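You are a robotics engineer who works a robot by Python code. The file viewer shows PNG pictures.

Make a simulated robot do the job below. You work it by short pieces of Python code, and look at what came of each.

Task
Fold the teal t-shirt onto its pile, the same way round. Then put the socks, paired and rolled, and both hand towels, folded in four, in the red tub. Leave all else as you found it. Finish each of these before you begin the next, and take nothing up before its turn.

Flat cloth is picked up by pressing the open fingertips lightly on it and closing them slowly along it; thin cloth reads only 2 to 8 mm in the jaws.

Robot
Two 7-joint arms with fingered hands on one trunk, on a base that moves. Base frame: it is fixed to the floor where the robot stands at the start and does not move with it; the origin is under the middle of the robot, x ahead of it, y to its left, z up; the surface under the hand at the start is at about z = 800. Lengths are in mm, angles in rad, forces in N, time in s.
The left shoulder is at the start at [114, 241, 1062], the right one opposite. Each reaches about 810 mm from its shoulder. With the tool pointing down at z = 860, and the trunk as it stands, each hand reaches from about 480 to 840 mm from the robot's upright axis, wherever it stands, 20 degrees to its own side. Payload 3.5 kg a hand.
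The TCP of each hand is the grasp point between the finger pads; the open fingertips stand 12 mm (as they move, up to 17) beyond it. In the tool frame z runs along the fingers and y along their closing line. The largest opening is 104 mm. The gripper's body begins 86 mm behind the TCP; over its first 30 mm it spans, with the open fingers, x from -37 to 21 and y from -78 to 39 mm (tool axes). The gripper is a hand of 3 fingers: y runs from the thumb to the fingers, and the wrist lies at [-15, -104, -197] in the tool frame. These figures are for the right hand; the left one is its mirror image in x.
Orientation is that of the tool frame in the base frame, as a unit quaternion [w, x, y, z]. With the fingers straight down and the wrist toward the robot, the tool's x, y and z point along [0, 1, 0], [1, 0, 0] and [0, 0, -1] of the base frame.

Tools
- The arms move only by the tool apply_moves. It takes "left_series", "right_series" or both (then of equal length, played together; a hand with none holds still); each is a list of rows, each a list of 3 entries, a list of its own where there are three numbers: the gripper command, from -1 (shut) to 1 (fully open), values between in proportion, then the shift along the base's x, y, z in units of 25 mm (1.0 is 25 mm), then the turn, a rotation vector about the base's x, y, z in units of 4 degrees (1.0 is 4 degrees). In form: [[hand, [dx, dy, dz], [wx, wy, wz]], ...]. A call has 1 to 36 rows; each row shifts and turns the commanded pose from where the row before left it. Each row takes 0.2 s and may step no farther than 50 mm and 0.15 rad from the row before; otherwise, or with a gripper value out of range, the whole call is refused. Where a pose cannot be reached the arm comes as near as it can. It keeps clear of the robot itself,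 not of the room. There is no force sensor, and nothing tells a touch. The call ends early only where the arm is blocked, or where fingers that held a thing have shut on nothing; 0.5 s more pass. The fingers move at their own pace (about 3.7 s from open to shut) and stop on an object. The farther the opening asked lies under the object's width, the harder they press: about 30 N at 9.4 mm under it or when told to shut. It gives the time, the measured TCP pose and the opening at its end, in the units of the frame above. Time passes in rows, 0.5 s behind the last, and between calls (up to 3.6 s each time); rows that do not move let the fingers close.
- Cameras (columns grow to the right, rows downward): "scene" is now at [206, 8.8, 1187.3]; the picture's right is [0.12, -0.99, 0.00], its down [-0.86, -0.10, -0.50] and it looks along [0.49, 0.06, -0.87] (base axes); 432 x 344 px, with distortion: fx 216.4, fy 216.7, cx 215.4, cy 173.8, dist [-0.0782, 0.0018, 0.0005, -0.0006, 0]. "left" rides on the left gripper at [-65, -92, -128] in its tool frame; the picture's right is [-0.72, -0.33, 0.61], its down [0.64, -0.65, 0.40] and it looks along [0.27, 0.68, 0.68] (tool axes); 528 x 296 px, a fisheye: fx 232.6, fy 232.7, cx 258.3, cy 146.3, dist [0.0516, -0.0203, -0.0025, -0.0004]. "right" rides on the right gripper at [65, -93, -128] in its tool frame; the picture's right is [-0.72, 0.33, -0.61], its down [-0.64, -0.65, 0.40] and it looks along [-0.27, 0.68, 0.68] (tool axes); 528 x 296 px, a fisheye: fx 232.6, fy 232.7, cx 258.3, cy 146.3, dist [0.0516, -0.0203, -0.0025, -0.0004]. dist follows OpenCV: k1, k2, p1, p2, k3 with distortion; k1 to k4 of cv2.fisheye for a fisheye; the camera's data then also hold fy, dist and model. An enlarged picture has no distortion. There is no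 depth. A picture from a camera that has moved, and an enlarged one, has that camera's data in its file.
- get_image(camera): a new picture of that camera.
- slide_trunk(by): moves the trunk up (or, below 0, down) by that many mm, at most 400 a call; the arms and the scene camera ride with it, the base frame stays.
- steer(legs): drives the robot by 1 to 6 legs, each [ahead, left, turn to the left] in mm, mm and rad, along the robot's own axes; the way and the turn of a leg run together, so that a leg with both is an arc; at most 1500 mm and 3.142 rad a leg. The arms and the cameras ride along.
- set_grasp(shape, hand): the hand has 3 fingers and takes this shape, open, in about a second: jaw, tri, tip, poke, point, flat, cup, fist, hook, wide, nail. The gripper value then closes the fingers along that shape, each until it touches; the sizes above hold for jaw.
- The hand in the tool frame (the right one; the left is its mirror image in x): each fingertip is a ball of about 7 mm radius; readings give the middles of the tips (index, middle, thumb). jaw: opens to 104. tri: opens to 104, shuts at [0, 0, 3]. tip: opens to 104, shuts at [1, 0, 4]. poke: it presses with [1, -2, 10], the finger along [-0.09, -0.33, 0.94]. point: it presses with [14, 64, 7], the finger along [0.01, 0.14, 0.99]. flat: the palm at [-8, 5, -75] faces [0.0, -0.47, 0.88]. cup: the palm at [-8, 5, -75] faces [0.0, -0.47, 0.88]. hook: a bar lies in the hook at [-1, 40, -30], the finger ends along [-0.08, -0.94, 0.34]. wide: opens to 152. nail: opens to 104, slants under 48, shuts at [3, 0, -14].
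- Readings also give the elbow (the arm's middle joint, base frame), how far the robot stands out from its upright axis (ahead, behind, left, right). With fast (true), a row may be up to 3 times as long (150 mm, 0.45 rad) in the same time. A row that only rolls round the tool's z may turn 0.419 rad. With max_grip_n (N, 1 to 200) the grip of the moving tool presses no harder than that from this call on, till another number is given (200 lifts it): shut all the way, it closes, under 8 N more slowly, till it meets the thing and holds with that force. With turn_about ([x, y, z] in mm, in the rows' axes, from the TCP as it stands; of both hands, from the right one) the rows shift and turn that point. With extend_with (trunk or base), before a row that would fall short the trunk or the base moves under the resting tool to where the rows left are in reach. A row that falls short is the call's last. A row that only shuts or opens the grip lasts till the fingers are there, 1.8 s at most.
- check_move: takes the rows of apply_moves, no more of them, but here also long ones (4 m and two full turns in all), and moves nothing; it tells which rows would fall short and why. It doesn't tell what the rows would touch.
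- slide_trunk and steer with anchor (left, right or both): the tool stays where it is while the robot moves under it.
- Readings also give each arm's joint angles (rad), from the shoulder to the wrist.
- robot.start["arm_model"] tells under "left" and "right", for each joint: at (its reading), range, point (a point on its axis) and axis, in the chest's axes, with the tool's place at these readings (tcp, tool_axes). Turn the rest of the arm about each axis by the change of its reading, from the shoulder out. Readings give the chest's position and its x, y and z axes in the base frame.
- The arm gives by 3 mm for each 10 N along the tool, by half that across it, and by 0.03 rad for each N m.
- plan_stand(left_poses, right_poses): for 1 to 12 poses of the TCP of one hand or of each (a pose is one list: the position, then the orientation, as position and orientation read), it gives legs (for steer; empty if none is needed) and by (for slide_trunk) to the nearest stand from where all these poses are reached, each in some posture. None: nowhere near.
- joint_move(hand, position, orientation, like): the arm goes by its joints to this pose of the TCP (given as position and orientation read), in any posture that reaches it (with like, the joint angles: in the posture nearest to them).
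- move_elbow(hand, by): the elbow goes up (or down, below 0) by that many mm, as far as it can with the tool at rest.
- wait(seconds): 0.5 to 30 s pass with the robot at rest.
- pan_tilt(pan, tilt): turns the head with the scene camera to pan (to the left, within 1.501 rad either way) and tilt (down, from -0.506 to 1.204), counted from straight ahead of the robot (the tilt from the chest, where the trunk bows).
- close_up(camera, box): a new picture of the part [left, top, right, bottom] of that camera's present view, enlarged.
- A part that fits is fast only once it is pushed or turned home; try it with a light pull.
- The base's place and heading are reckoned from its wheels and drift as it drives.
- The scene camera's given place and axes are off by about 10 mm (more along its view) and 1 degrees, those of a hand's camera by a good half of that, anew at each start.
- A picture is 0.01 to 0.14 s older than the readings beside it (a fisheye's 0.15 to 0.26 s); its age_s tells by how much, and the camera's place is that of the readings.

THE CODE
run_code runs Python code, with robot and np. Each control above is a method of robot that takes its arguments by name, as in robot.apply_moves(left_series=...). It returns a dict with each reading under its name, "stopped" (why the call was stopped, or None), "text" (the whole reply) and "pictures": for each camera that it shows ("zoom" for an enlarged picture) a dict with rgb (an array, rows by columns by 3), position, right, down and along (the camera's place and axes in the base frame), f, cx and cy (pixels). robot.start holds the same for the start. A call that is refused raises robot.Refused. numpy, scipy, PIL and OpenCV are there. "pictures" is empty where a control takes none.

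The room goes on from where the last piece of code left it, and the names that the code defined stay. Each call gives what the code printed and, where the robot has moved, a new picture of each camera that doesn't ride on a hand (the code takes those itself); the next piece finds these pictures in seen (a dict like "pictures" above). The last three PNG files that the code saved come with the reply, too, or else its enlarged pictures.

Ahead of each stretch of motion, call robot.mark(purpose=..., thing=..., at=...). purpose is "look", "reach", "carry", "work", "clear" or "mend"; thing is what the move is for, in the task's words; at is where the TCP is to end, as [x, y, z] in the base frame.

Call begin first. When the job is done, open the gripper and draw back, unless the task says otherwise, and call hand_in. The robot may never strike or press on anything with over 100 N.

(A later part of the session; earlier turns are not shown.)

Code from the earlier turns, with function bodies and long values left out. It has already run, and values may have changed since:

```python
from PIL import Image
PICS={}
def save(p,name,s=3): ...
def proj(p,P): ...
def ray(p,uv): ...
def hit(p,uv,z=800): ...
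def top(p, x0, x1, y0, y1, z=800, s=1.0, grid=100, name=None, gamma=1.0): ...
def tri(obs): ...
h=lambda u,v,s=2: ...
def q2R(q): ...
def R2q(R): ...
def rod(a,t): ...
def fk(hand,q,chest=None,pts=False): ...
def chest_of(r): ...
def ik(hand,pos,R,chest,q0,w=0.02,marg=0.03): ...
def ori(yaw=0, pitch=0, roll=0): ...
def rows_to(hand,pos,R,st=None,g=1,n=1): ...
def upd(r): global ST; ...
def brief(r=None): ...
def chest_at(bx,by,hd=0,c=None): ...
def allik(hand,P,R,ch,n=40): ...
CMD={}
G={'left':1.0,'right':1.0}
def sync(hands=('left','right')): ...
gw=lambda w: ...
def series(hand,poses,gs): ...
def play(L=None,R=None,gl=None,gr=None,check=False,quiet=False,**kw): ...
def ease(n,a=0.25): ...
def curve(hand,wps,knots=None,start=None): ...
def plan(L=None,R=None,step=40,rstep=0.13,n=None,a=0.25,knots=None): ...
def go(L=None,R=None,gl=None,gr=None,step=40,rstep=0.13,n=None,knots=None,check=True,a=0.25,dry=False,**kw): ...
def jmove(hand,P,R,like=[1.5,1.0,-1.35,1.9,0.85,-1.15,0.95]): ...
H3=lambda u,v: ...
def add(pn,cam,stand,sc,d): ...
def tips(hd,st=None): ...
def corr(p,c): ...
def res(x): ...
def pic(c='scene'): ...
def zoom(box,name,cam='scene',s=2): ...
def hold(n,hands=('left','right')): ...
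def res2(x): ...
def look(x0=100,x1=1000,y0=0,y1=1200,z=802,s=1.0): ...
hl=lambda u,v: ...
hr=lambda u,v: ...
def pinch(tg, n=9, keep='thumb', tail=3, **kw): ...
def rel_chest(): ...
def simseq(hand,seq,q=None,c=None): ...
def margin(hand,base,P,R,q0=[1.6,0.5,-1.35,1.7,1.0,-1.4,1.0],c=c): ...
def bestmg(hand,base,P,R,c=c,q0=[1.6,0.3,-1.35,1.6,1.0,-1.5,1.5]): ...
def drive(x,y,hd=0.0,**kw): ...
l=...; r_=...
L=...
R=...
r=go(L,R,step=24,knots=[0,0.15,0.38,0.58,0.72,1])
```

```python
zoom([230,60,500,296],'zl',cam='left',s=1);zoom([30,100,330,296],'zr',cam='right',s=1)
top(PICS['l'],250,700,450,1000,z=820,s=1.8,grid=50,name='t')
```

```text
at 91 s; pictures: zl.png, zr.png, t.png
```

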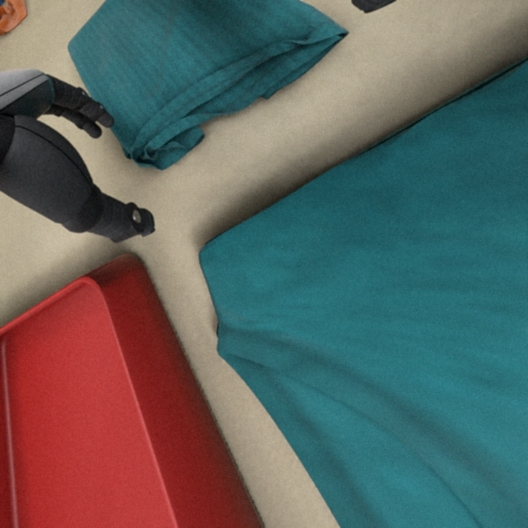

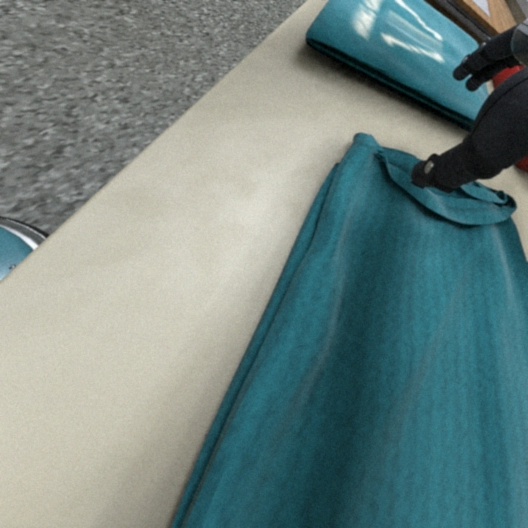

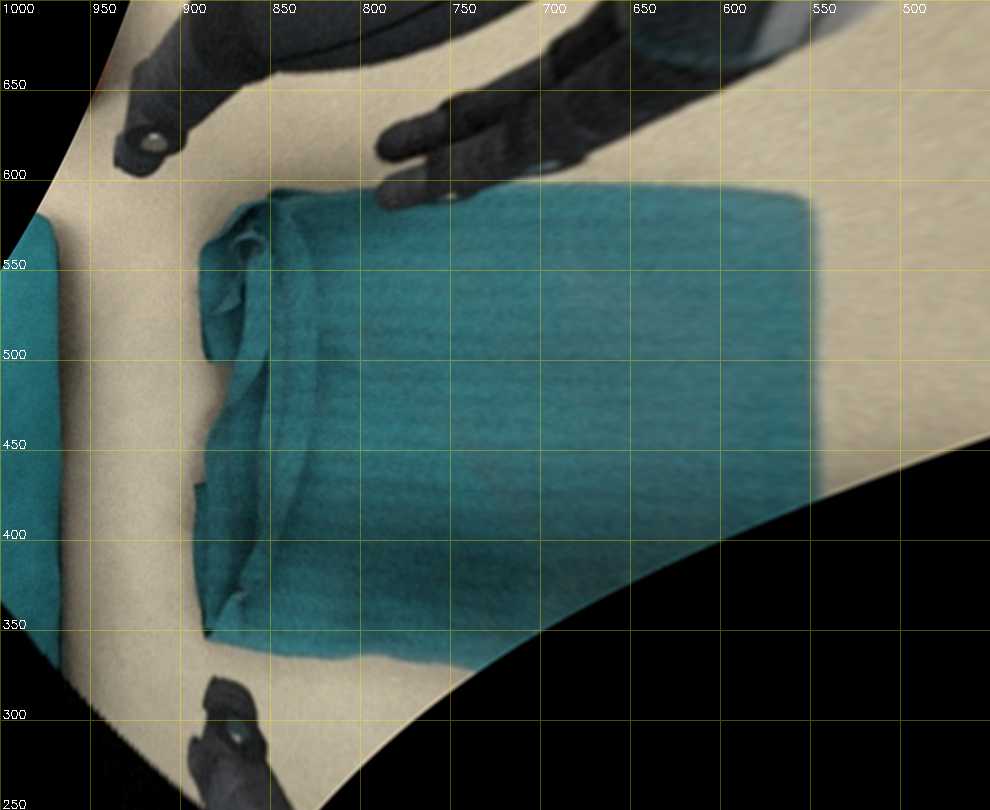

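```python
robot.mark(purpose='work',thing='teal t-shirt',at=[515,915,838])
L=[([535,850,875],ori(-90,-16)),([515,828,841],ori(-90,-18)),([515,870,839],ori(-90,-18)),([515,915,837],ori(-90,-18)),([518,925,858],ori(-90,-18)),([540,900,925],ori(-85,-12))]
R=[([385,790,935],ori(62,10)),([395,725,940],ori(45,7)),([410,680,945],ori(28,4)),([430,640,948],ori(11,2)),([450,610,950],ori(-6,0)),([470,595,950],ori(-22,0))]
r=go(L,R,step=30,knots=np.linspace(0,1,7),gl=gw(52));brief(r)
look(y0=300,y1=1200,x1=800,s=1.3);top(PICS['l'],250,700,450,1000,z=820,s=1.8,grid=50,name='tt')
```

```text
CHECK: every row is in reach
   left err [-0.4 -1.7  0.6] w 51.8 tips [[-6.8, 32.4, 3.7], [11.2, 33.1, 2.5], [0.0, -33.8, 2.6]]
   right err [-0.7  0.6  0.4] w 80.5 tips [[6.2, 47.0, 3.5], [-10.5, 47.2, 4.2], [-0.1, -49.3, 3.2]]
t 95.3 stopped None base [-44.2, 650.5, -0.005] chest [48.6, 652.3, 1069.1] trunk [-163.0, 592.0]
  left [539.6, 898.3, 925.6] [-0.103, 0.994, 0.044, -0.005] w 51.8 q [1.747, 0.738, -1.152, 1.332, 1.763, -1.623, -0.86] elb [309.0, 1076.0, 1054.0]
  right [469.3, 595.6, 950.4] [-0.001, 0.828, 0.561, 0.0] w 80.5 q [2.161, 0.328, -1.625, 1.946, 1.281, -1.759, 1.939] elb [347.0, 341.0, 1156.0]
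at 95 s; pictures: scene, s.png, t.png, tt.png
```

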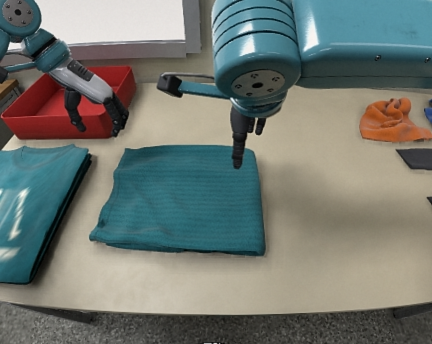

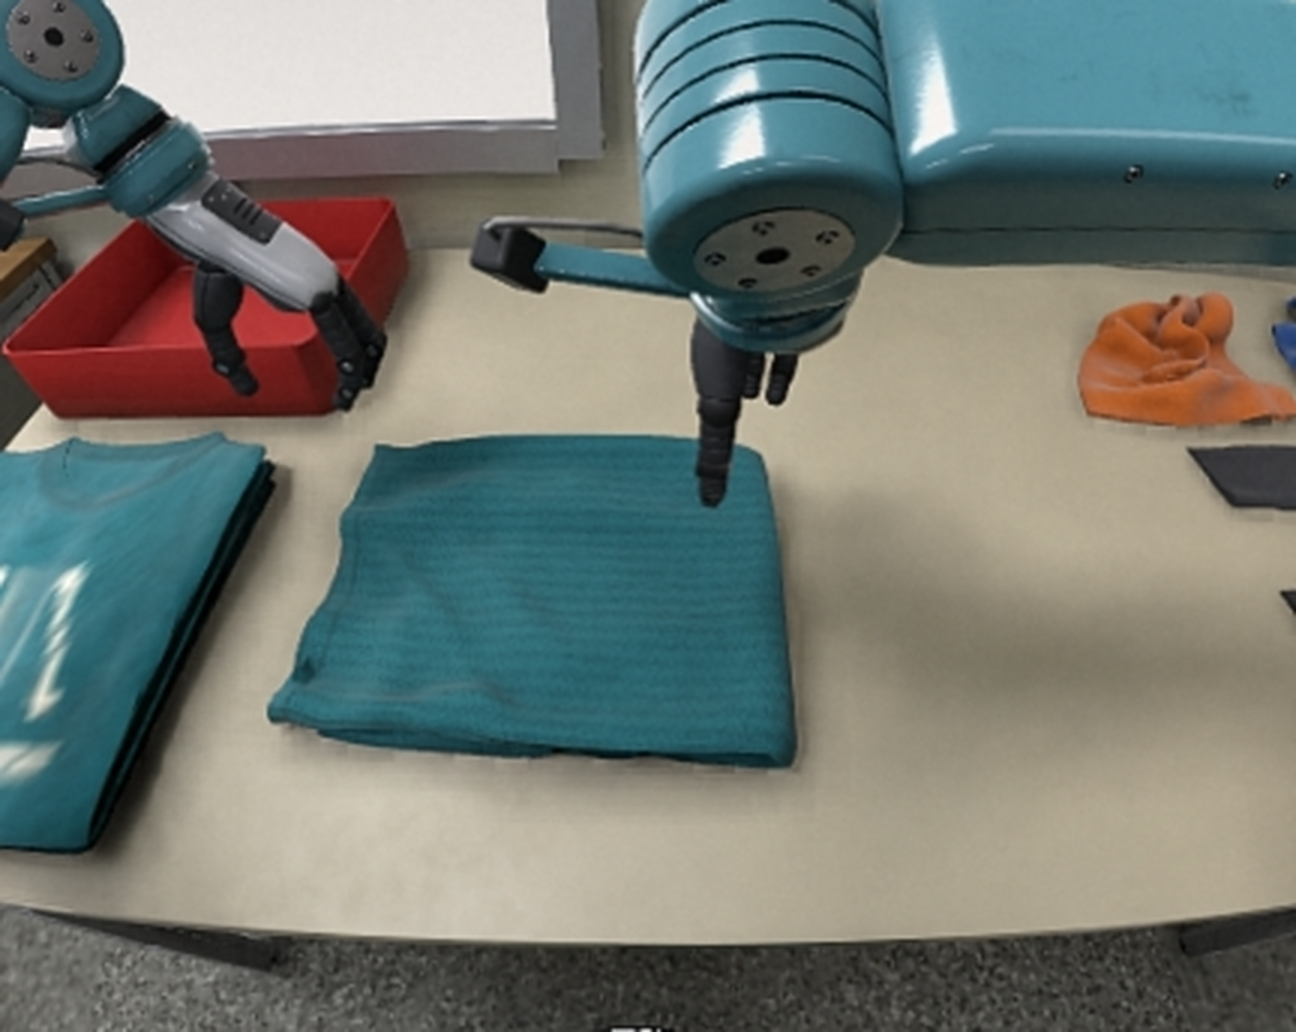

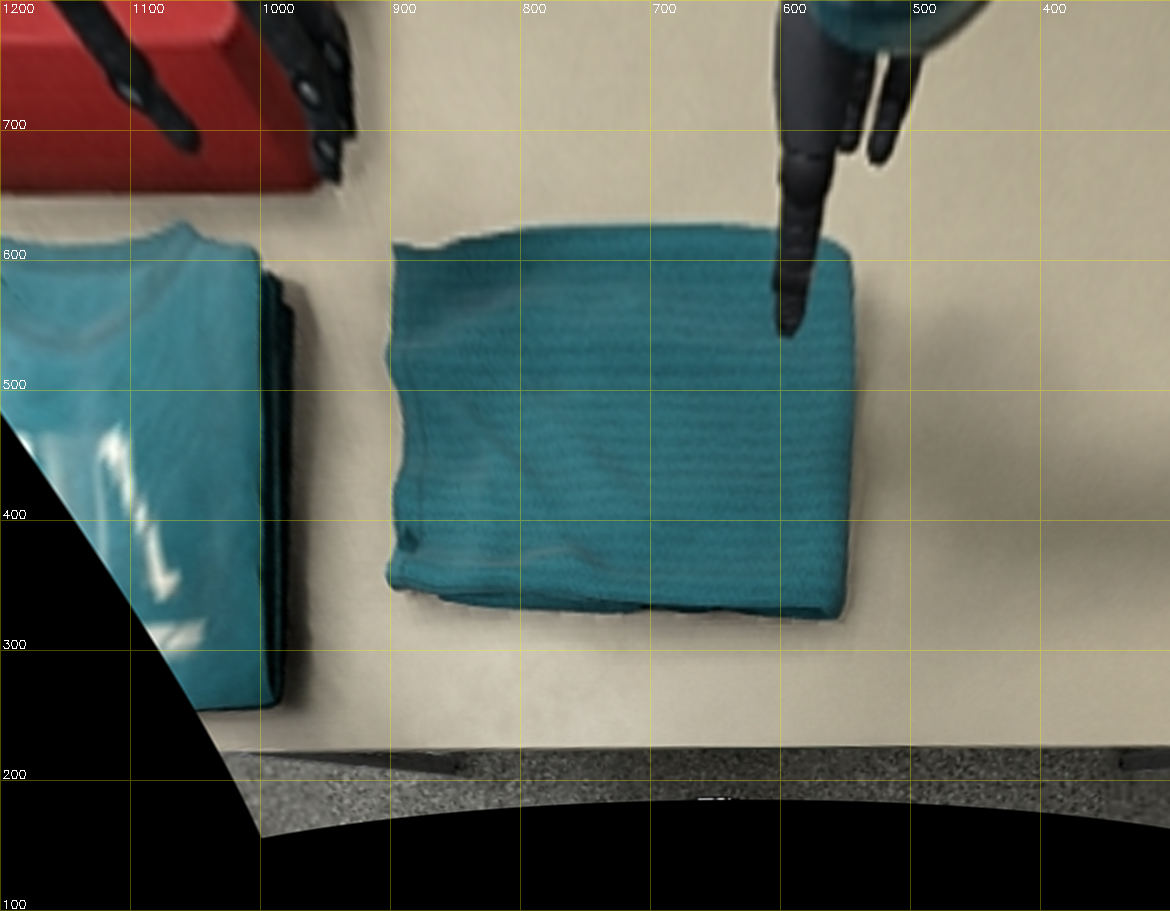

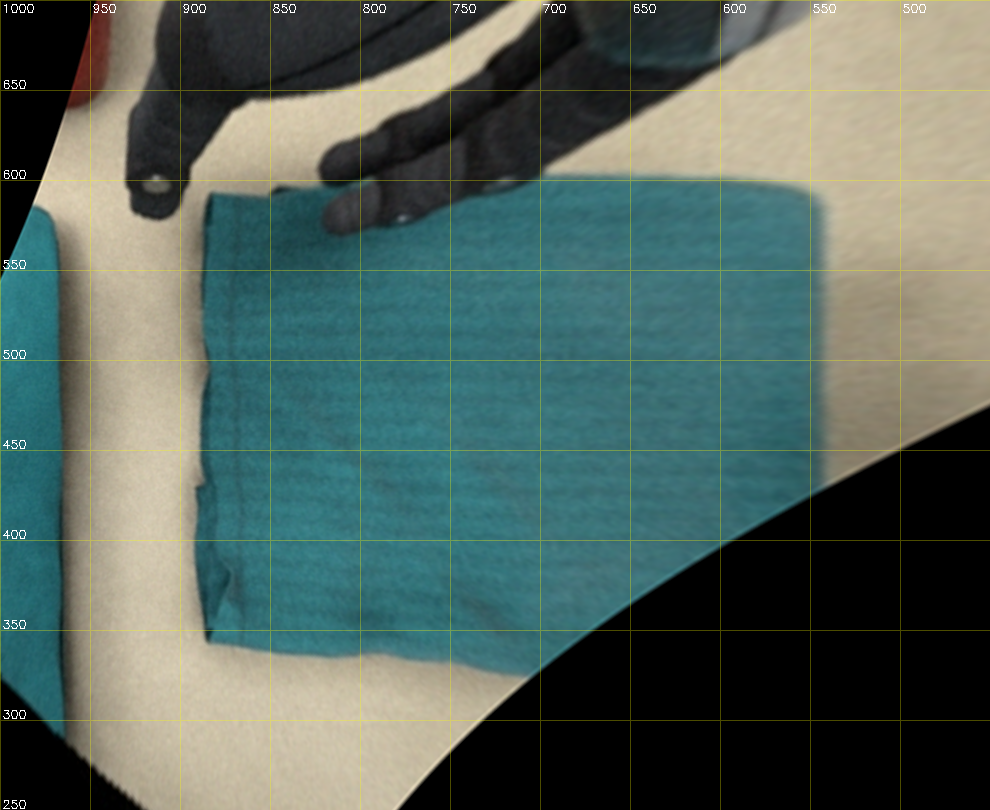

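```python
robot.mark(purpose='reach',thing='teal t-shirt',at=[555,570,815])
r=go([([610,810,950],ori(-66,-8)),([660,730,950],ori(-50,-7))],[([478,590,950],ori(-30,-3)),([485,588,945],ori(-40,-6))],gl=gw(72),gr=gw(72))
drive(-20,1000,-0.7);brief()
look(y0=300,y1=1300,x1=800,s=1.2)
```

```text
CHECK: every row is in reach
   left err [-0.6 -1.5  0.5] w 69.5 tips [[-6.9, 43.4, 4.4], [10.9, 42.3, 2.6], [0.1, -44.1, 3.0]]
   right err [-0.7  0.3  0.2] w 72.2 tips [[6.6, 43.7, 3.4], [-10.7, 43.1, 4.0], [0.1, -44.7, 3.2]]
base [-27.8, 991.8, -0.68] None L [569.8, 607.3, 950.2] 69.5 R [345.2, 608.2, 945.2] 72.2
t 99.8 stopped None base [-27.8, 991.8, -0.68] chest [47.2, 931.7, 1067.9] trunk [-162.0, 592.0]
  left [569.8, 607.3, 950.2] [-0.062, 0.998, 0.01, 0.0] w 69.5 q [1.901, 0.133, -1.215, 0.661, 1.497, -1.351, -0.361] elb [456.0, 927.0, 1091.0]
  right [345.2, 608.2, 945.2] [-0.053, 0.994, 0.095, -0.007] w 72.2 q [2.231, 0.267, -1.728, 1.747, 1.478, -1.751, 2.11] elb [93.0, 517.0, 1173.0]
at 100 s; pictures: scene, lr.png, s.png, t.png
```

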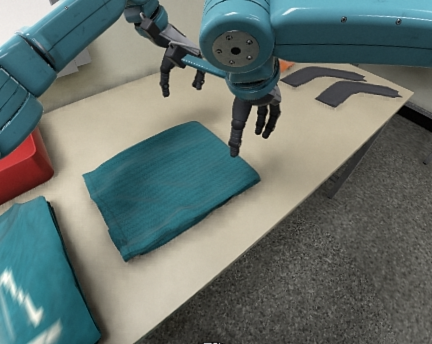

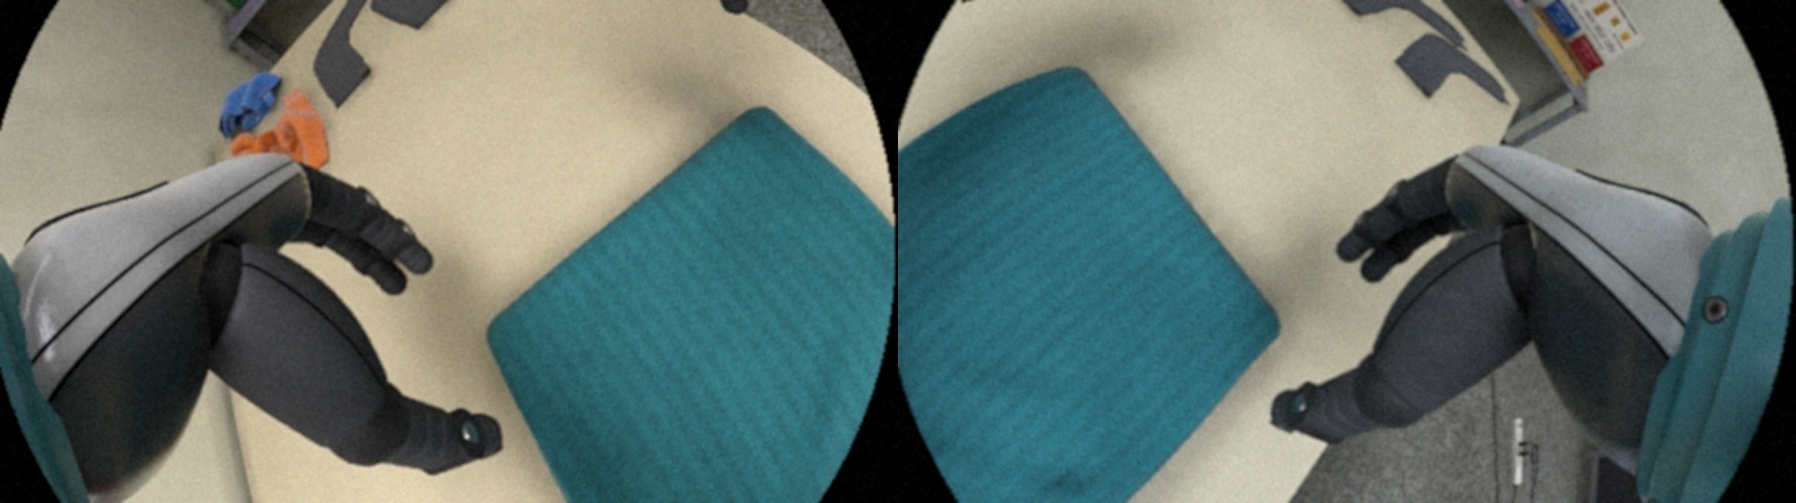

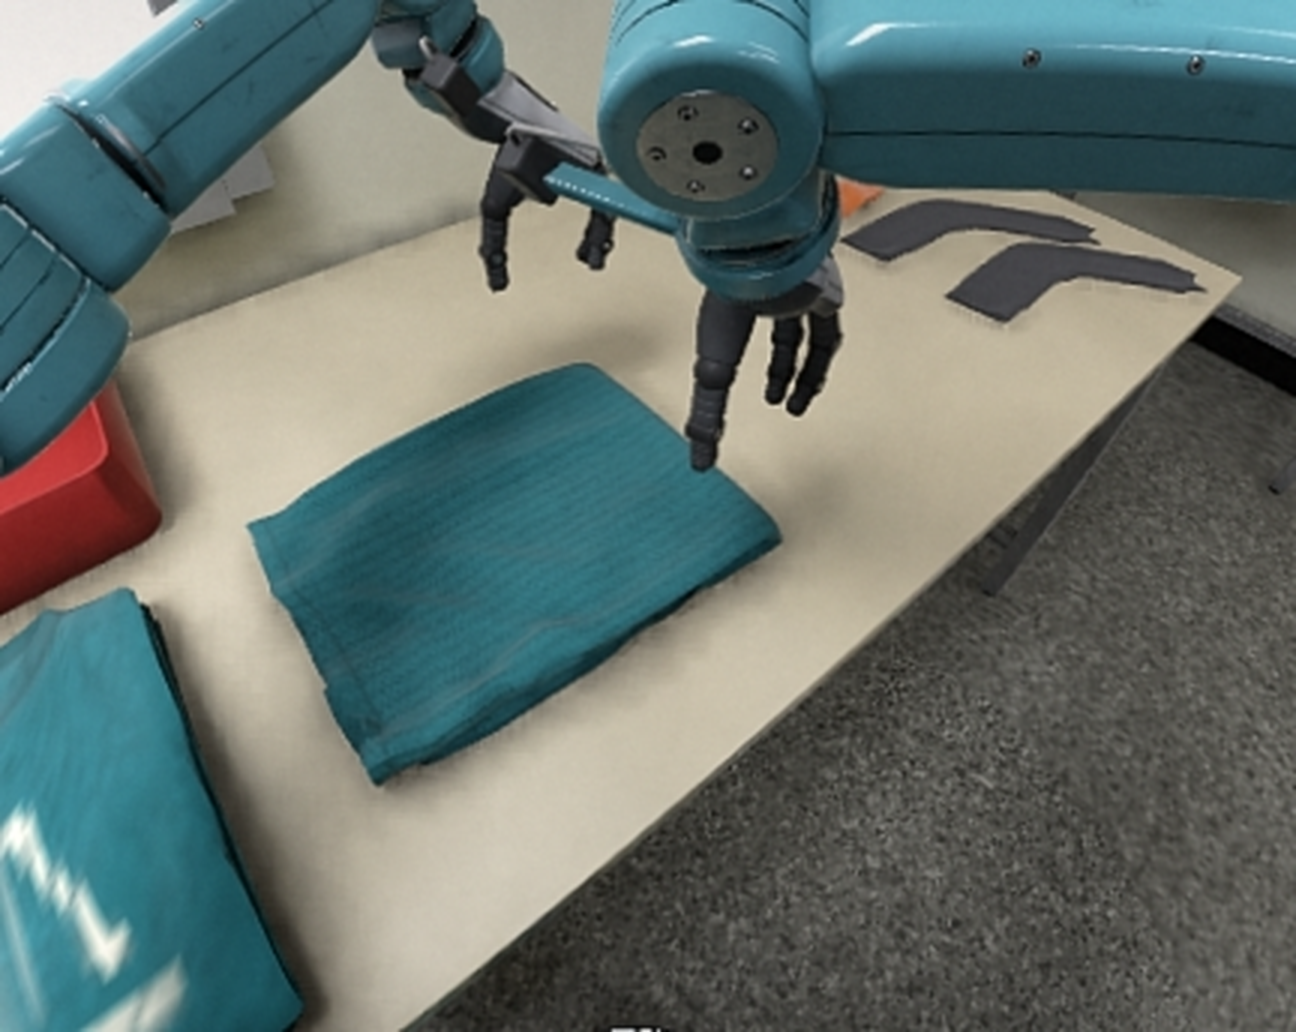

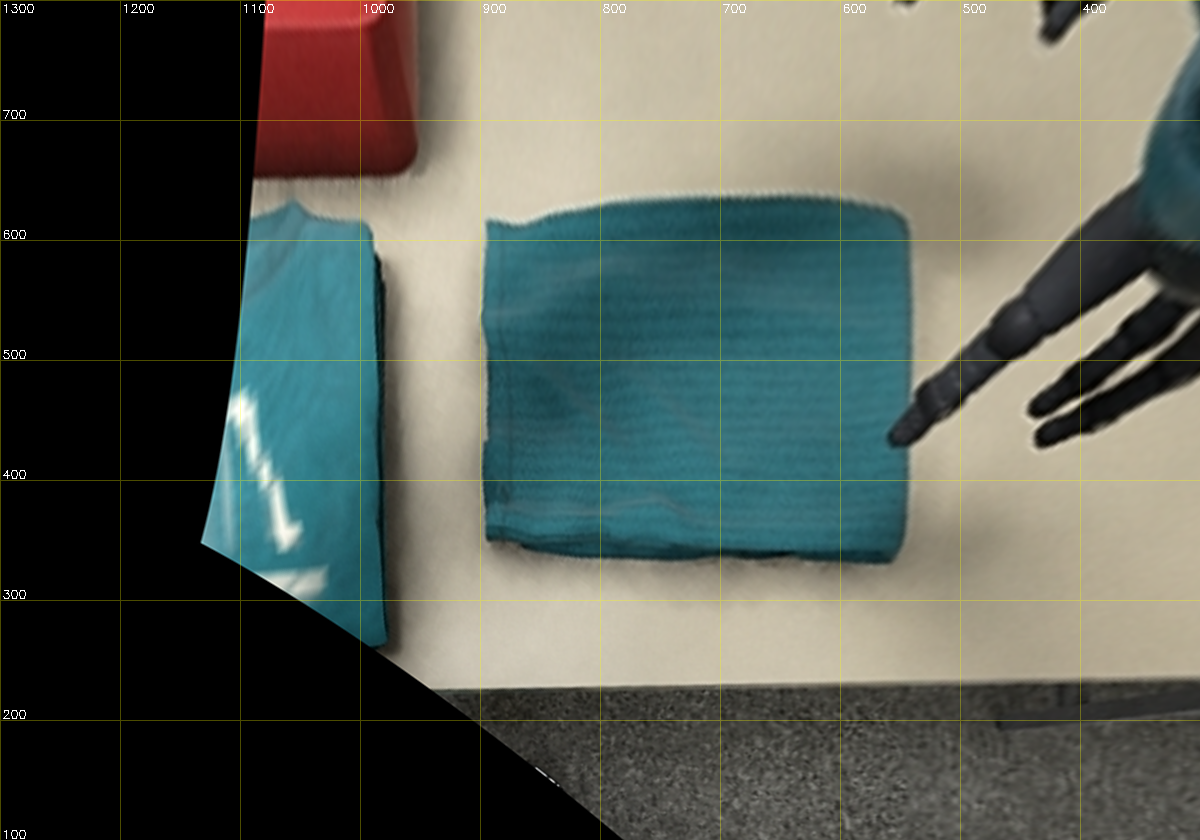

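```python
print(tri([(PICS['l'],hl(488,333)),(PICS['r'],hr(1078,68))]),tri([(PICS['l'],hl(765,106)),(PICS['r'],hr(1281,328))]))
print(hit(PICS['l'],[hl(500,318),hl(620,215),hl(750,110)],822).round(),hit(PICS['r'],[hr(1090,80),hr(1180,200),hr(1275,315)],822).round())
robot.mark(purpose='reach',thing='teal t-shirt',at=[560,574,815])
L=[([564,582,900],ori(-93,-7)),([560,574,850],ori(-93,-7))];R=[([362,584,900],ori(-83,-7)),([372,578,850],ori(-84,-7))]
r=go(L,R,step=30,gl=gw(76),gr=gw(76));brief(r)
print(tips('left').round(),tips('right').round())
look(y0=300,y1=1300,x1=800,s=1.2)
```

```text
(array([597.1, 557.6, 812.5]), array([0.9, 0.9])) (array([330.4, 569. , 825.4]), array([0.6, 0.6]))
[[580. 559. 822.]
 [468. 554. 822.]
 [339. 561. 822.]] [[574. 559. 822.]
 [449. 562. 822.]
 [340. 564. 822.]]
CHECK: every row is in reach
   left err [-0.1  0.6 -0.6] w 74.2 tips [[-6.3, 45.1, 4.1], [11.2, 43.9, 3.2], [-0.5, -46.2, 2.9]]
   right err [ 0.2  0.3 -0.4] w 76.2 tips [[5.7, 45.0, 3.7], [-11.3, 44.7, 3.7], [-0.4, -46.3, 3.0]]
t 101.1 stopped None base [-27.6, 992.3, -0.682] chest [47.3, 931.9, 1067.9] trunk [-162.0, 592.0]
  left [559.9, 574.6, 849.4] [-0.062, 0.998, -0.026, 0.001] w 74.2 q [1.782, -0.098, -1.175, 0.253, 1.482, -1.192, -0.663] elb [410.0, 876.0, 1057.0]
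  right [372.2, 578.3, 849.6] [-0.061, 0.997, 0.053, -0.005] w 76.2 q [2.049, 0.225, -1.854, 1.6, 1.332, -1.618, 2.147] elb [114.0, 516.0, 1118.0]
[[551. 531. 840.]
 [569. 531. 841.]
 [562. 621. 852.]] [[383. 535. 840.]
 [366. 533. 841.]
 [367. 624. 852.]]
at 101 s; pictures: scene, lr.png, s.png, t.png
```

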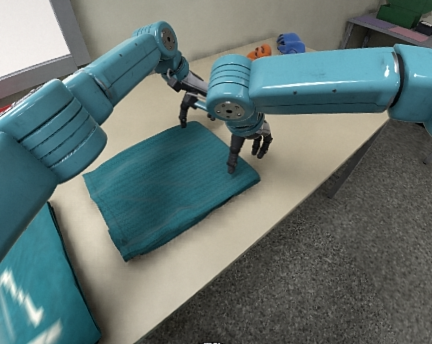

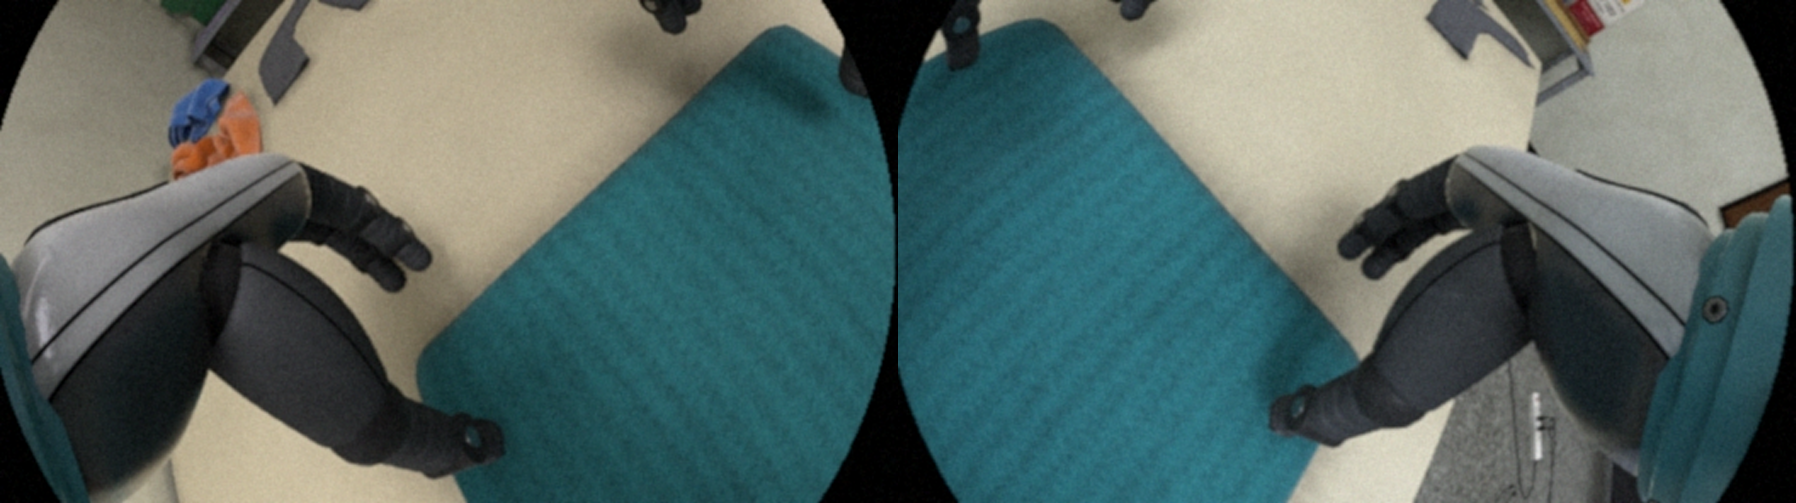

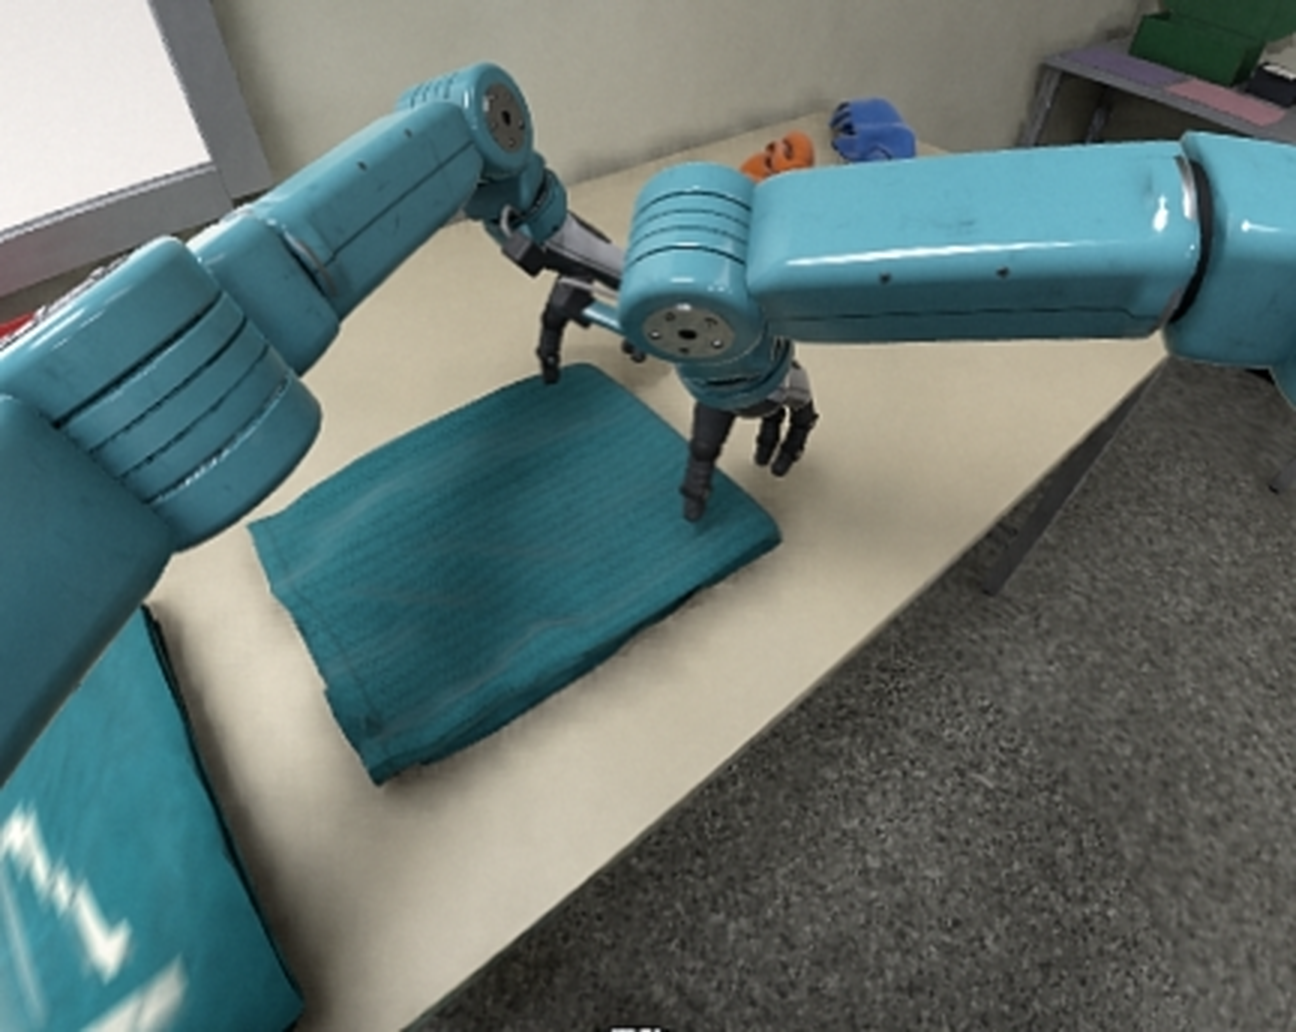

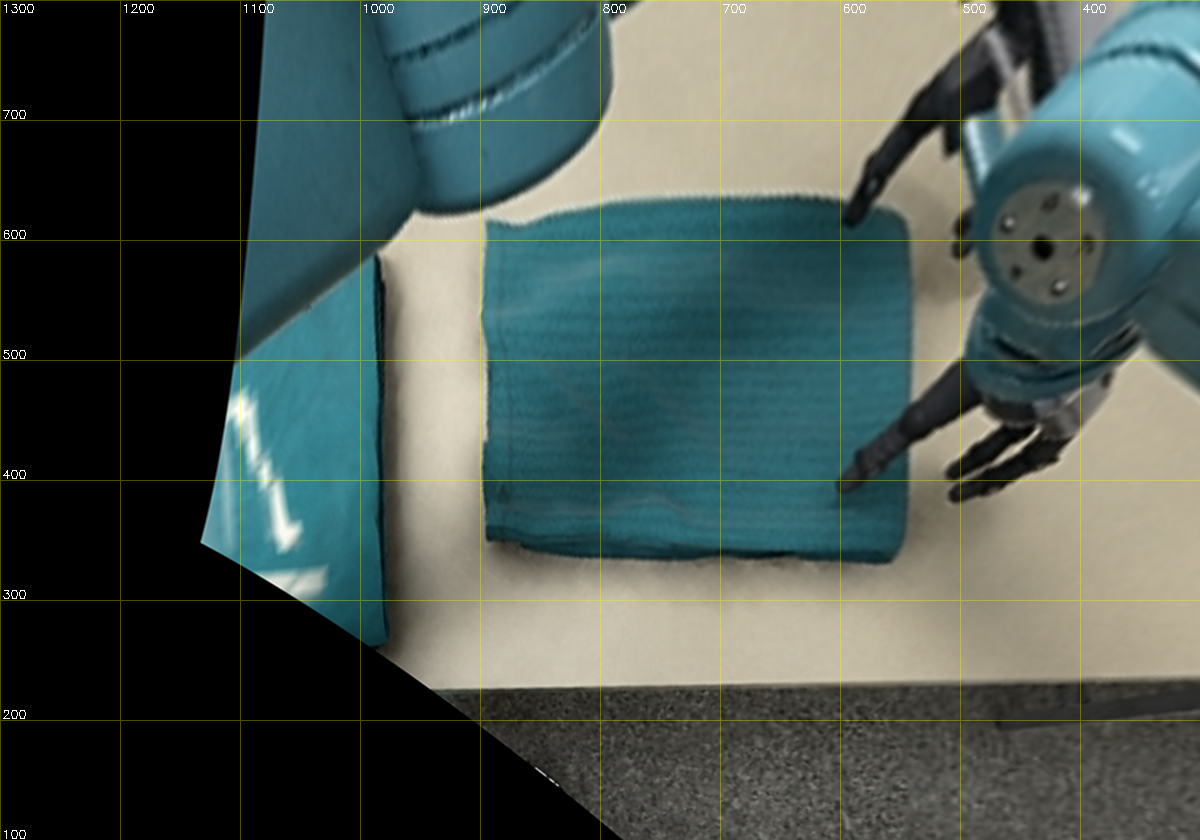

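```python
r=go([([557,582,814.5],ori(-92,-7))],[([372,585,814.5],ori(-84,-7))],step=14)
n=13;S={};Gs={}
for hd in ['left','right']:
    p,R=CMD[hd];k=np.r_[np.linspace(0,1,n+1)[1:],np.ones(3)];kk=np.r_[0,k[:-1]]
    yw=-92 if hd=='left' else -84
    S[hd]=[(p+np.array([0,26*a,2.5*a]),ori(yw,-7-3*a)) for a in kk];Gs[hd]=[G[hd]+(-1-G[hd])*a for a in k]
r=play(S['left'],S['right'],Gs['left'],Gs['right'])
look(y0=300,y1=1300,x1=800,s=1.2);zoom([150,90,290,210],'za',s=3)
Image.open('lr.png').save('lr2.png')
```

```text
CHECK: every row is in reach
   left err [0.  0.1 2.3] w 74.2 tips [[-6.3, 45.1, 4.1], [11.2, 43.9, 3.2], [-0.5, -46.2, 2.9]]
   right err [0.2 0.  3. ] w 76.0 tips [[5.7, 45.0, 3.7], [-11.3, 44.7, 3.7], [-0.4, -46.3, 3.0]]
   left err [-0.2  0.4  1.8] w 11.2 tips [[-5.6, 12.0, 3.1], [12.4, 12.0, 2.6], [-0.3, -8.1, 0.2]]
   right err [ 0.5 -0.1  2.1] w 11.8 tips [[3.9, 13.2, 4.2], [-11.3, 13.0, 3.9], [2.2, -7.7, 1.6]]
at 106 s; pictures: scene, t.png, za.png, lr2.png
```

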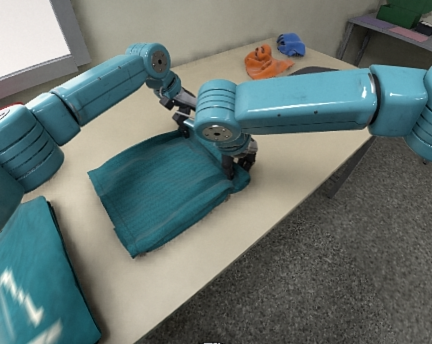

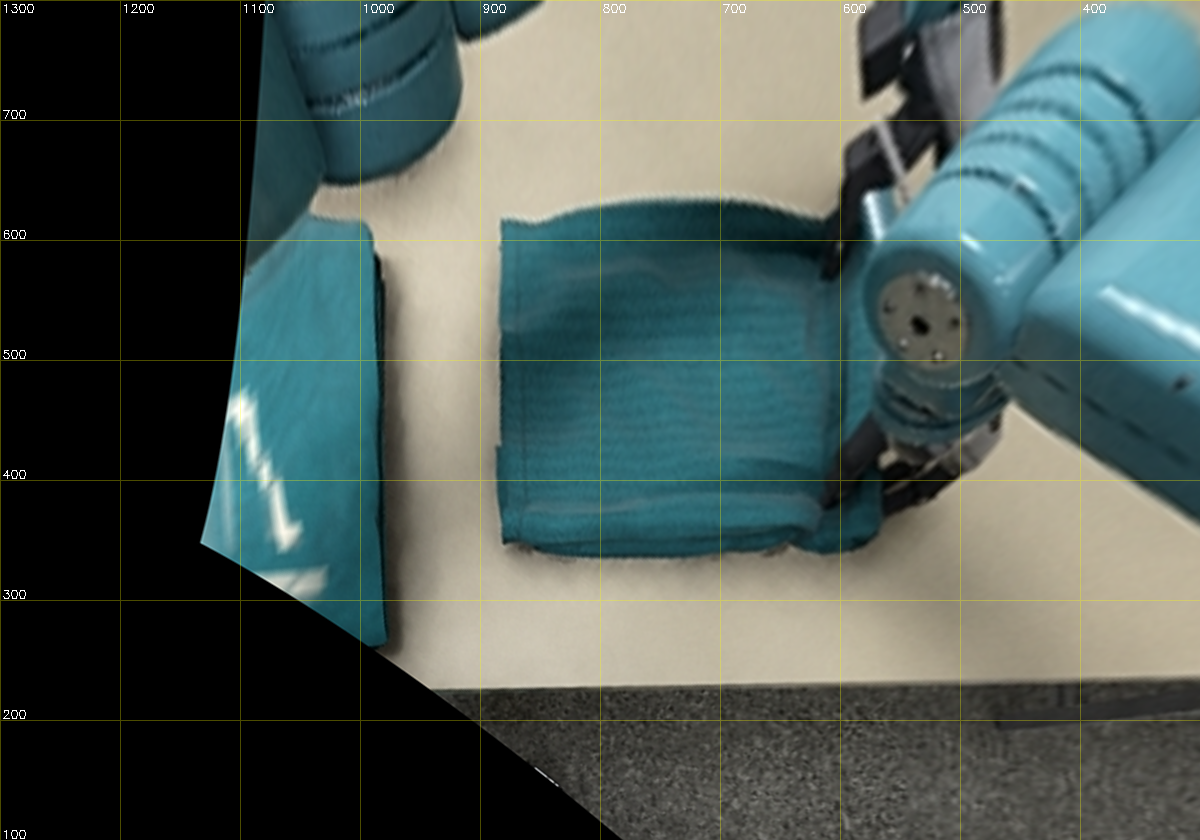

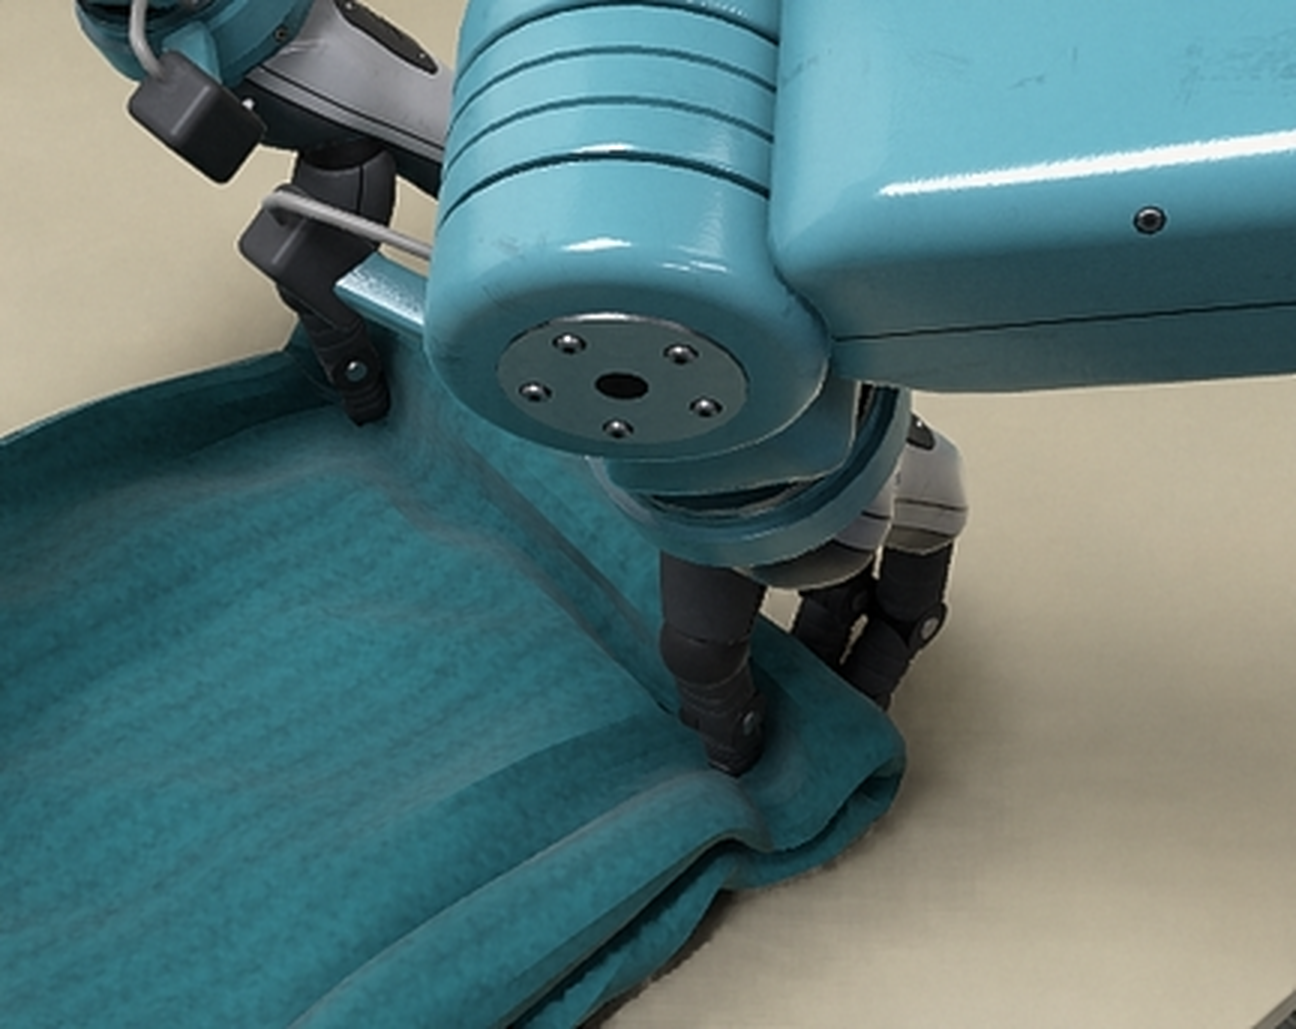

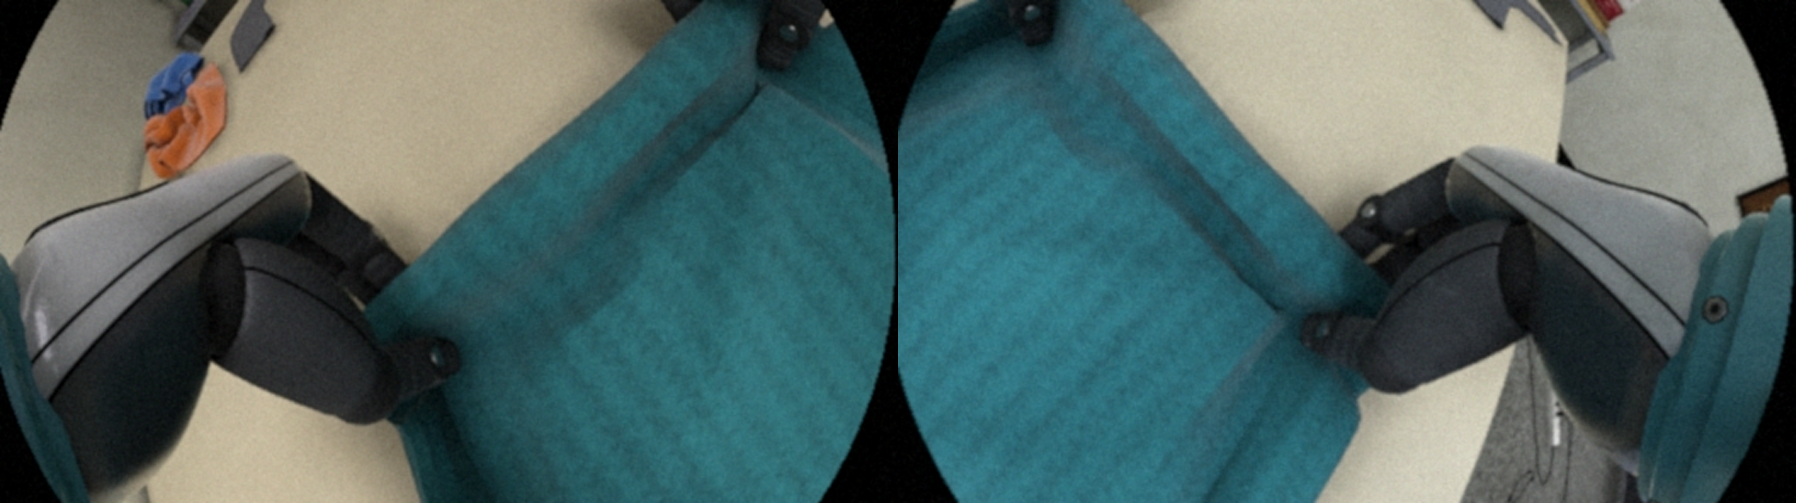

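```python
def pair(c,yaw,pitch,sep,dy=4):
    u=np.array([-np.sin(np.radians(yaw)),np.cos(np.radians(yaw)),0]);c=np.array(c,float)
    return (c+u*sep/2,ori(yaw-dy,pitch)),(c-u*sep/2,ori(yaw+dy,pitch))
robot.mark(purpose='carry',thing='teal t-shirt',at=[310,1128,865])
W=[pair([465,622,860],-87,-7,186),pair([462,640,940],-78,0,187),pair([455,640,1040],-62,10,188),pair([450,625,1110],-48,18,188),pair([450,610,1160],-39,24,188)]
r=go([w[0] for w in W],[w[1] for w in W],step=28,rstep=0.09,knots=[0,0.13,0.37,0.66,0.87,1]);brief(r)
look(y0=300,y1=1300,x1=800,s=1.2)
```

```text
CHECK: every row is in reach
   left err [ 0.1 -0.2  0.4] w 8.5 tips [[-4.9, 11.3, 4.3], [11.4, 13.6, 3.7], [2.9, -7.7, 0.9]]
   right err [-0.  -0.3  0.3] w 6.0 tips [[5.3, 14.0, 4.7], [-12.2, 10.8, 4.0], [7.2, -6.0, 1.8]]
t 110.7 stopped None base [-27.6, 992.3, -0.682] chest [47.3, 931.8, 1068.0] trunk [-162.0, 592.0]
  left [509.3, 682.9, 1160.4] [0.191, 0.898, 0.388, 0.083] w 8.5 q [2.213, 0.517, -1.236, 1.756, 1.012, -1.574, 1.082] elb [489.0, 1044.0, 1172.0]
  right [390.8, 536.6, 1160.3] [0.185, 0.867, 0.453, 0.097] w 6.0 q [2.48, 0.534, -1.587, 1.747, 1.189, -1.349, 1.208] elb [-0.0, 495.0, 1227.0]
at 111 s; pictures: scene, lr.png, s.png, t.png
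```

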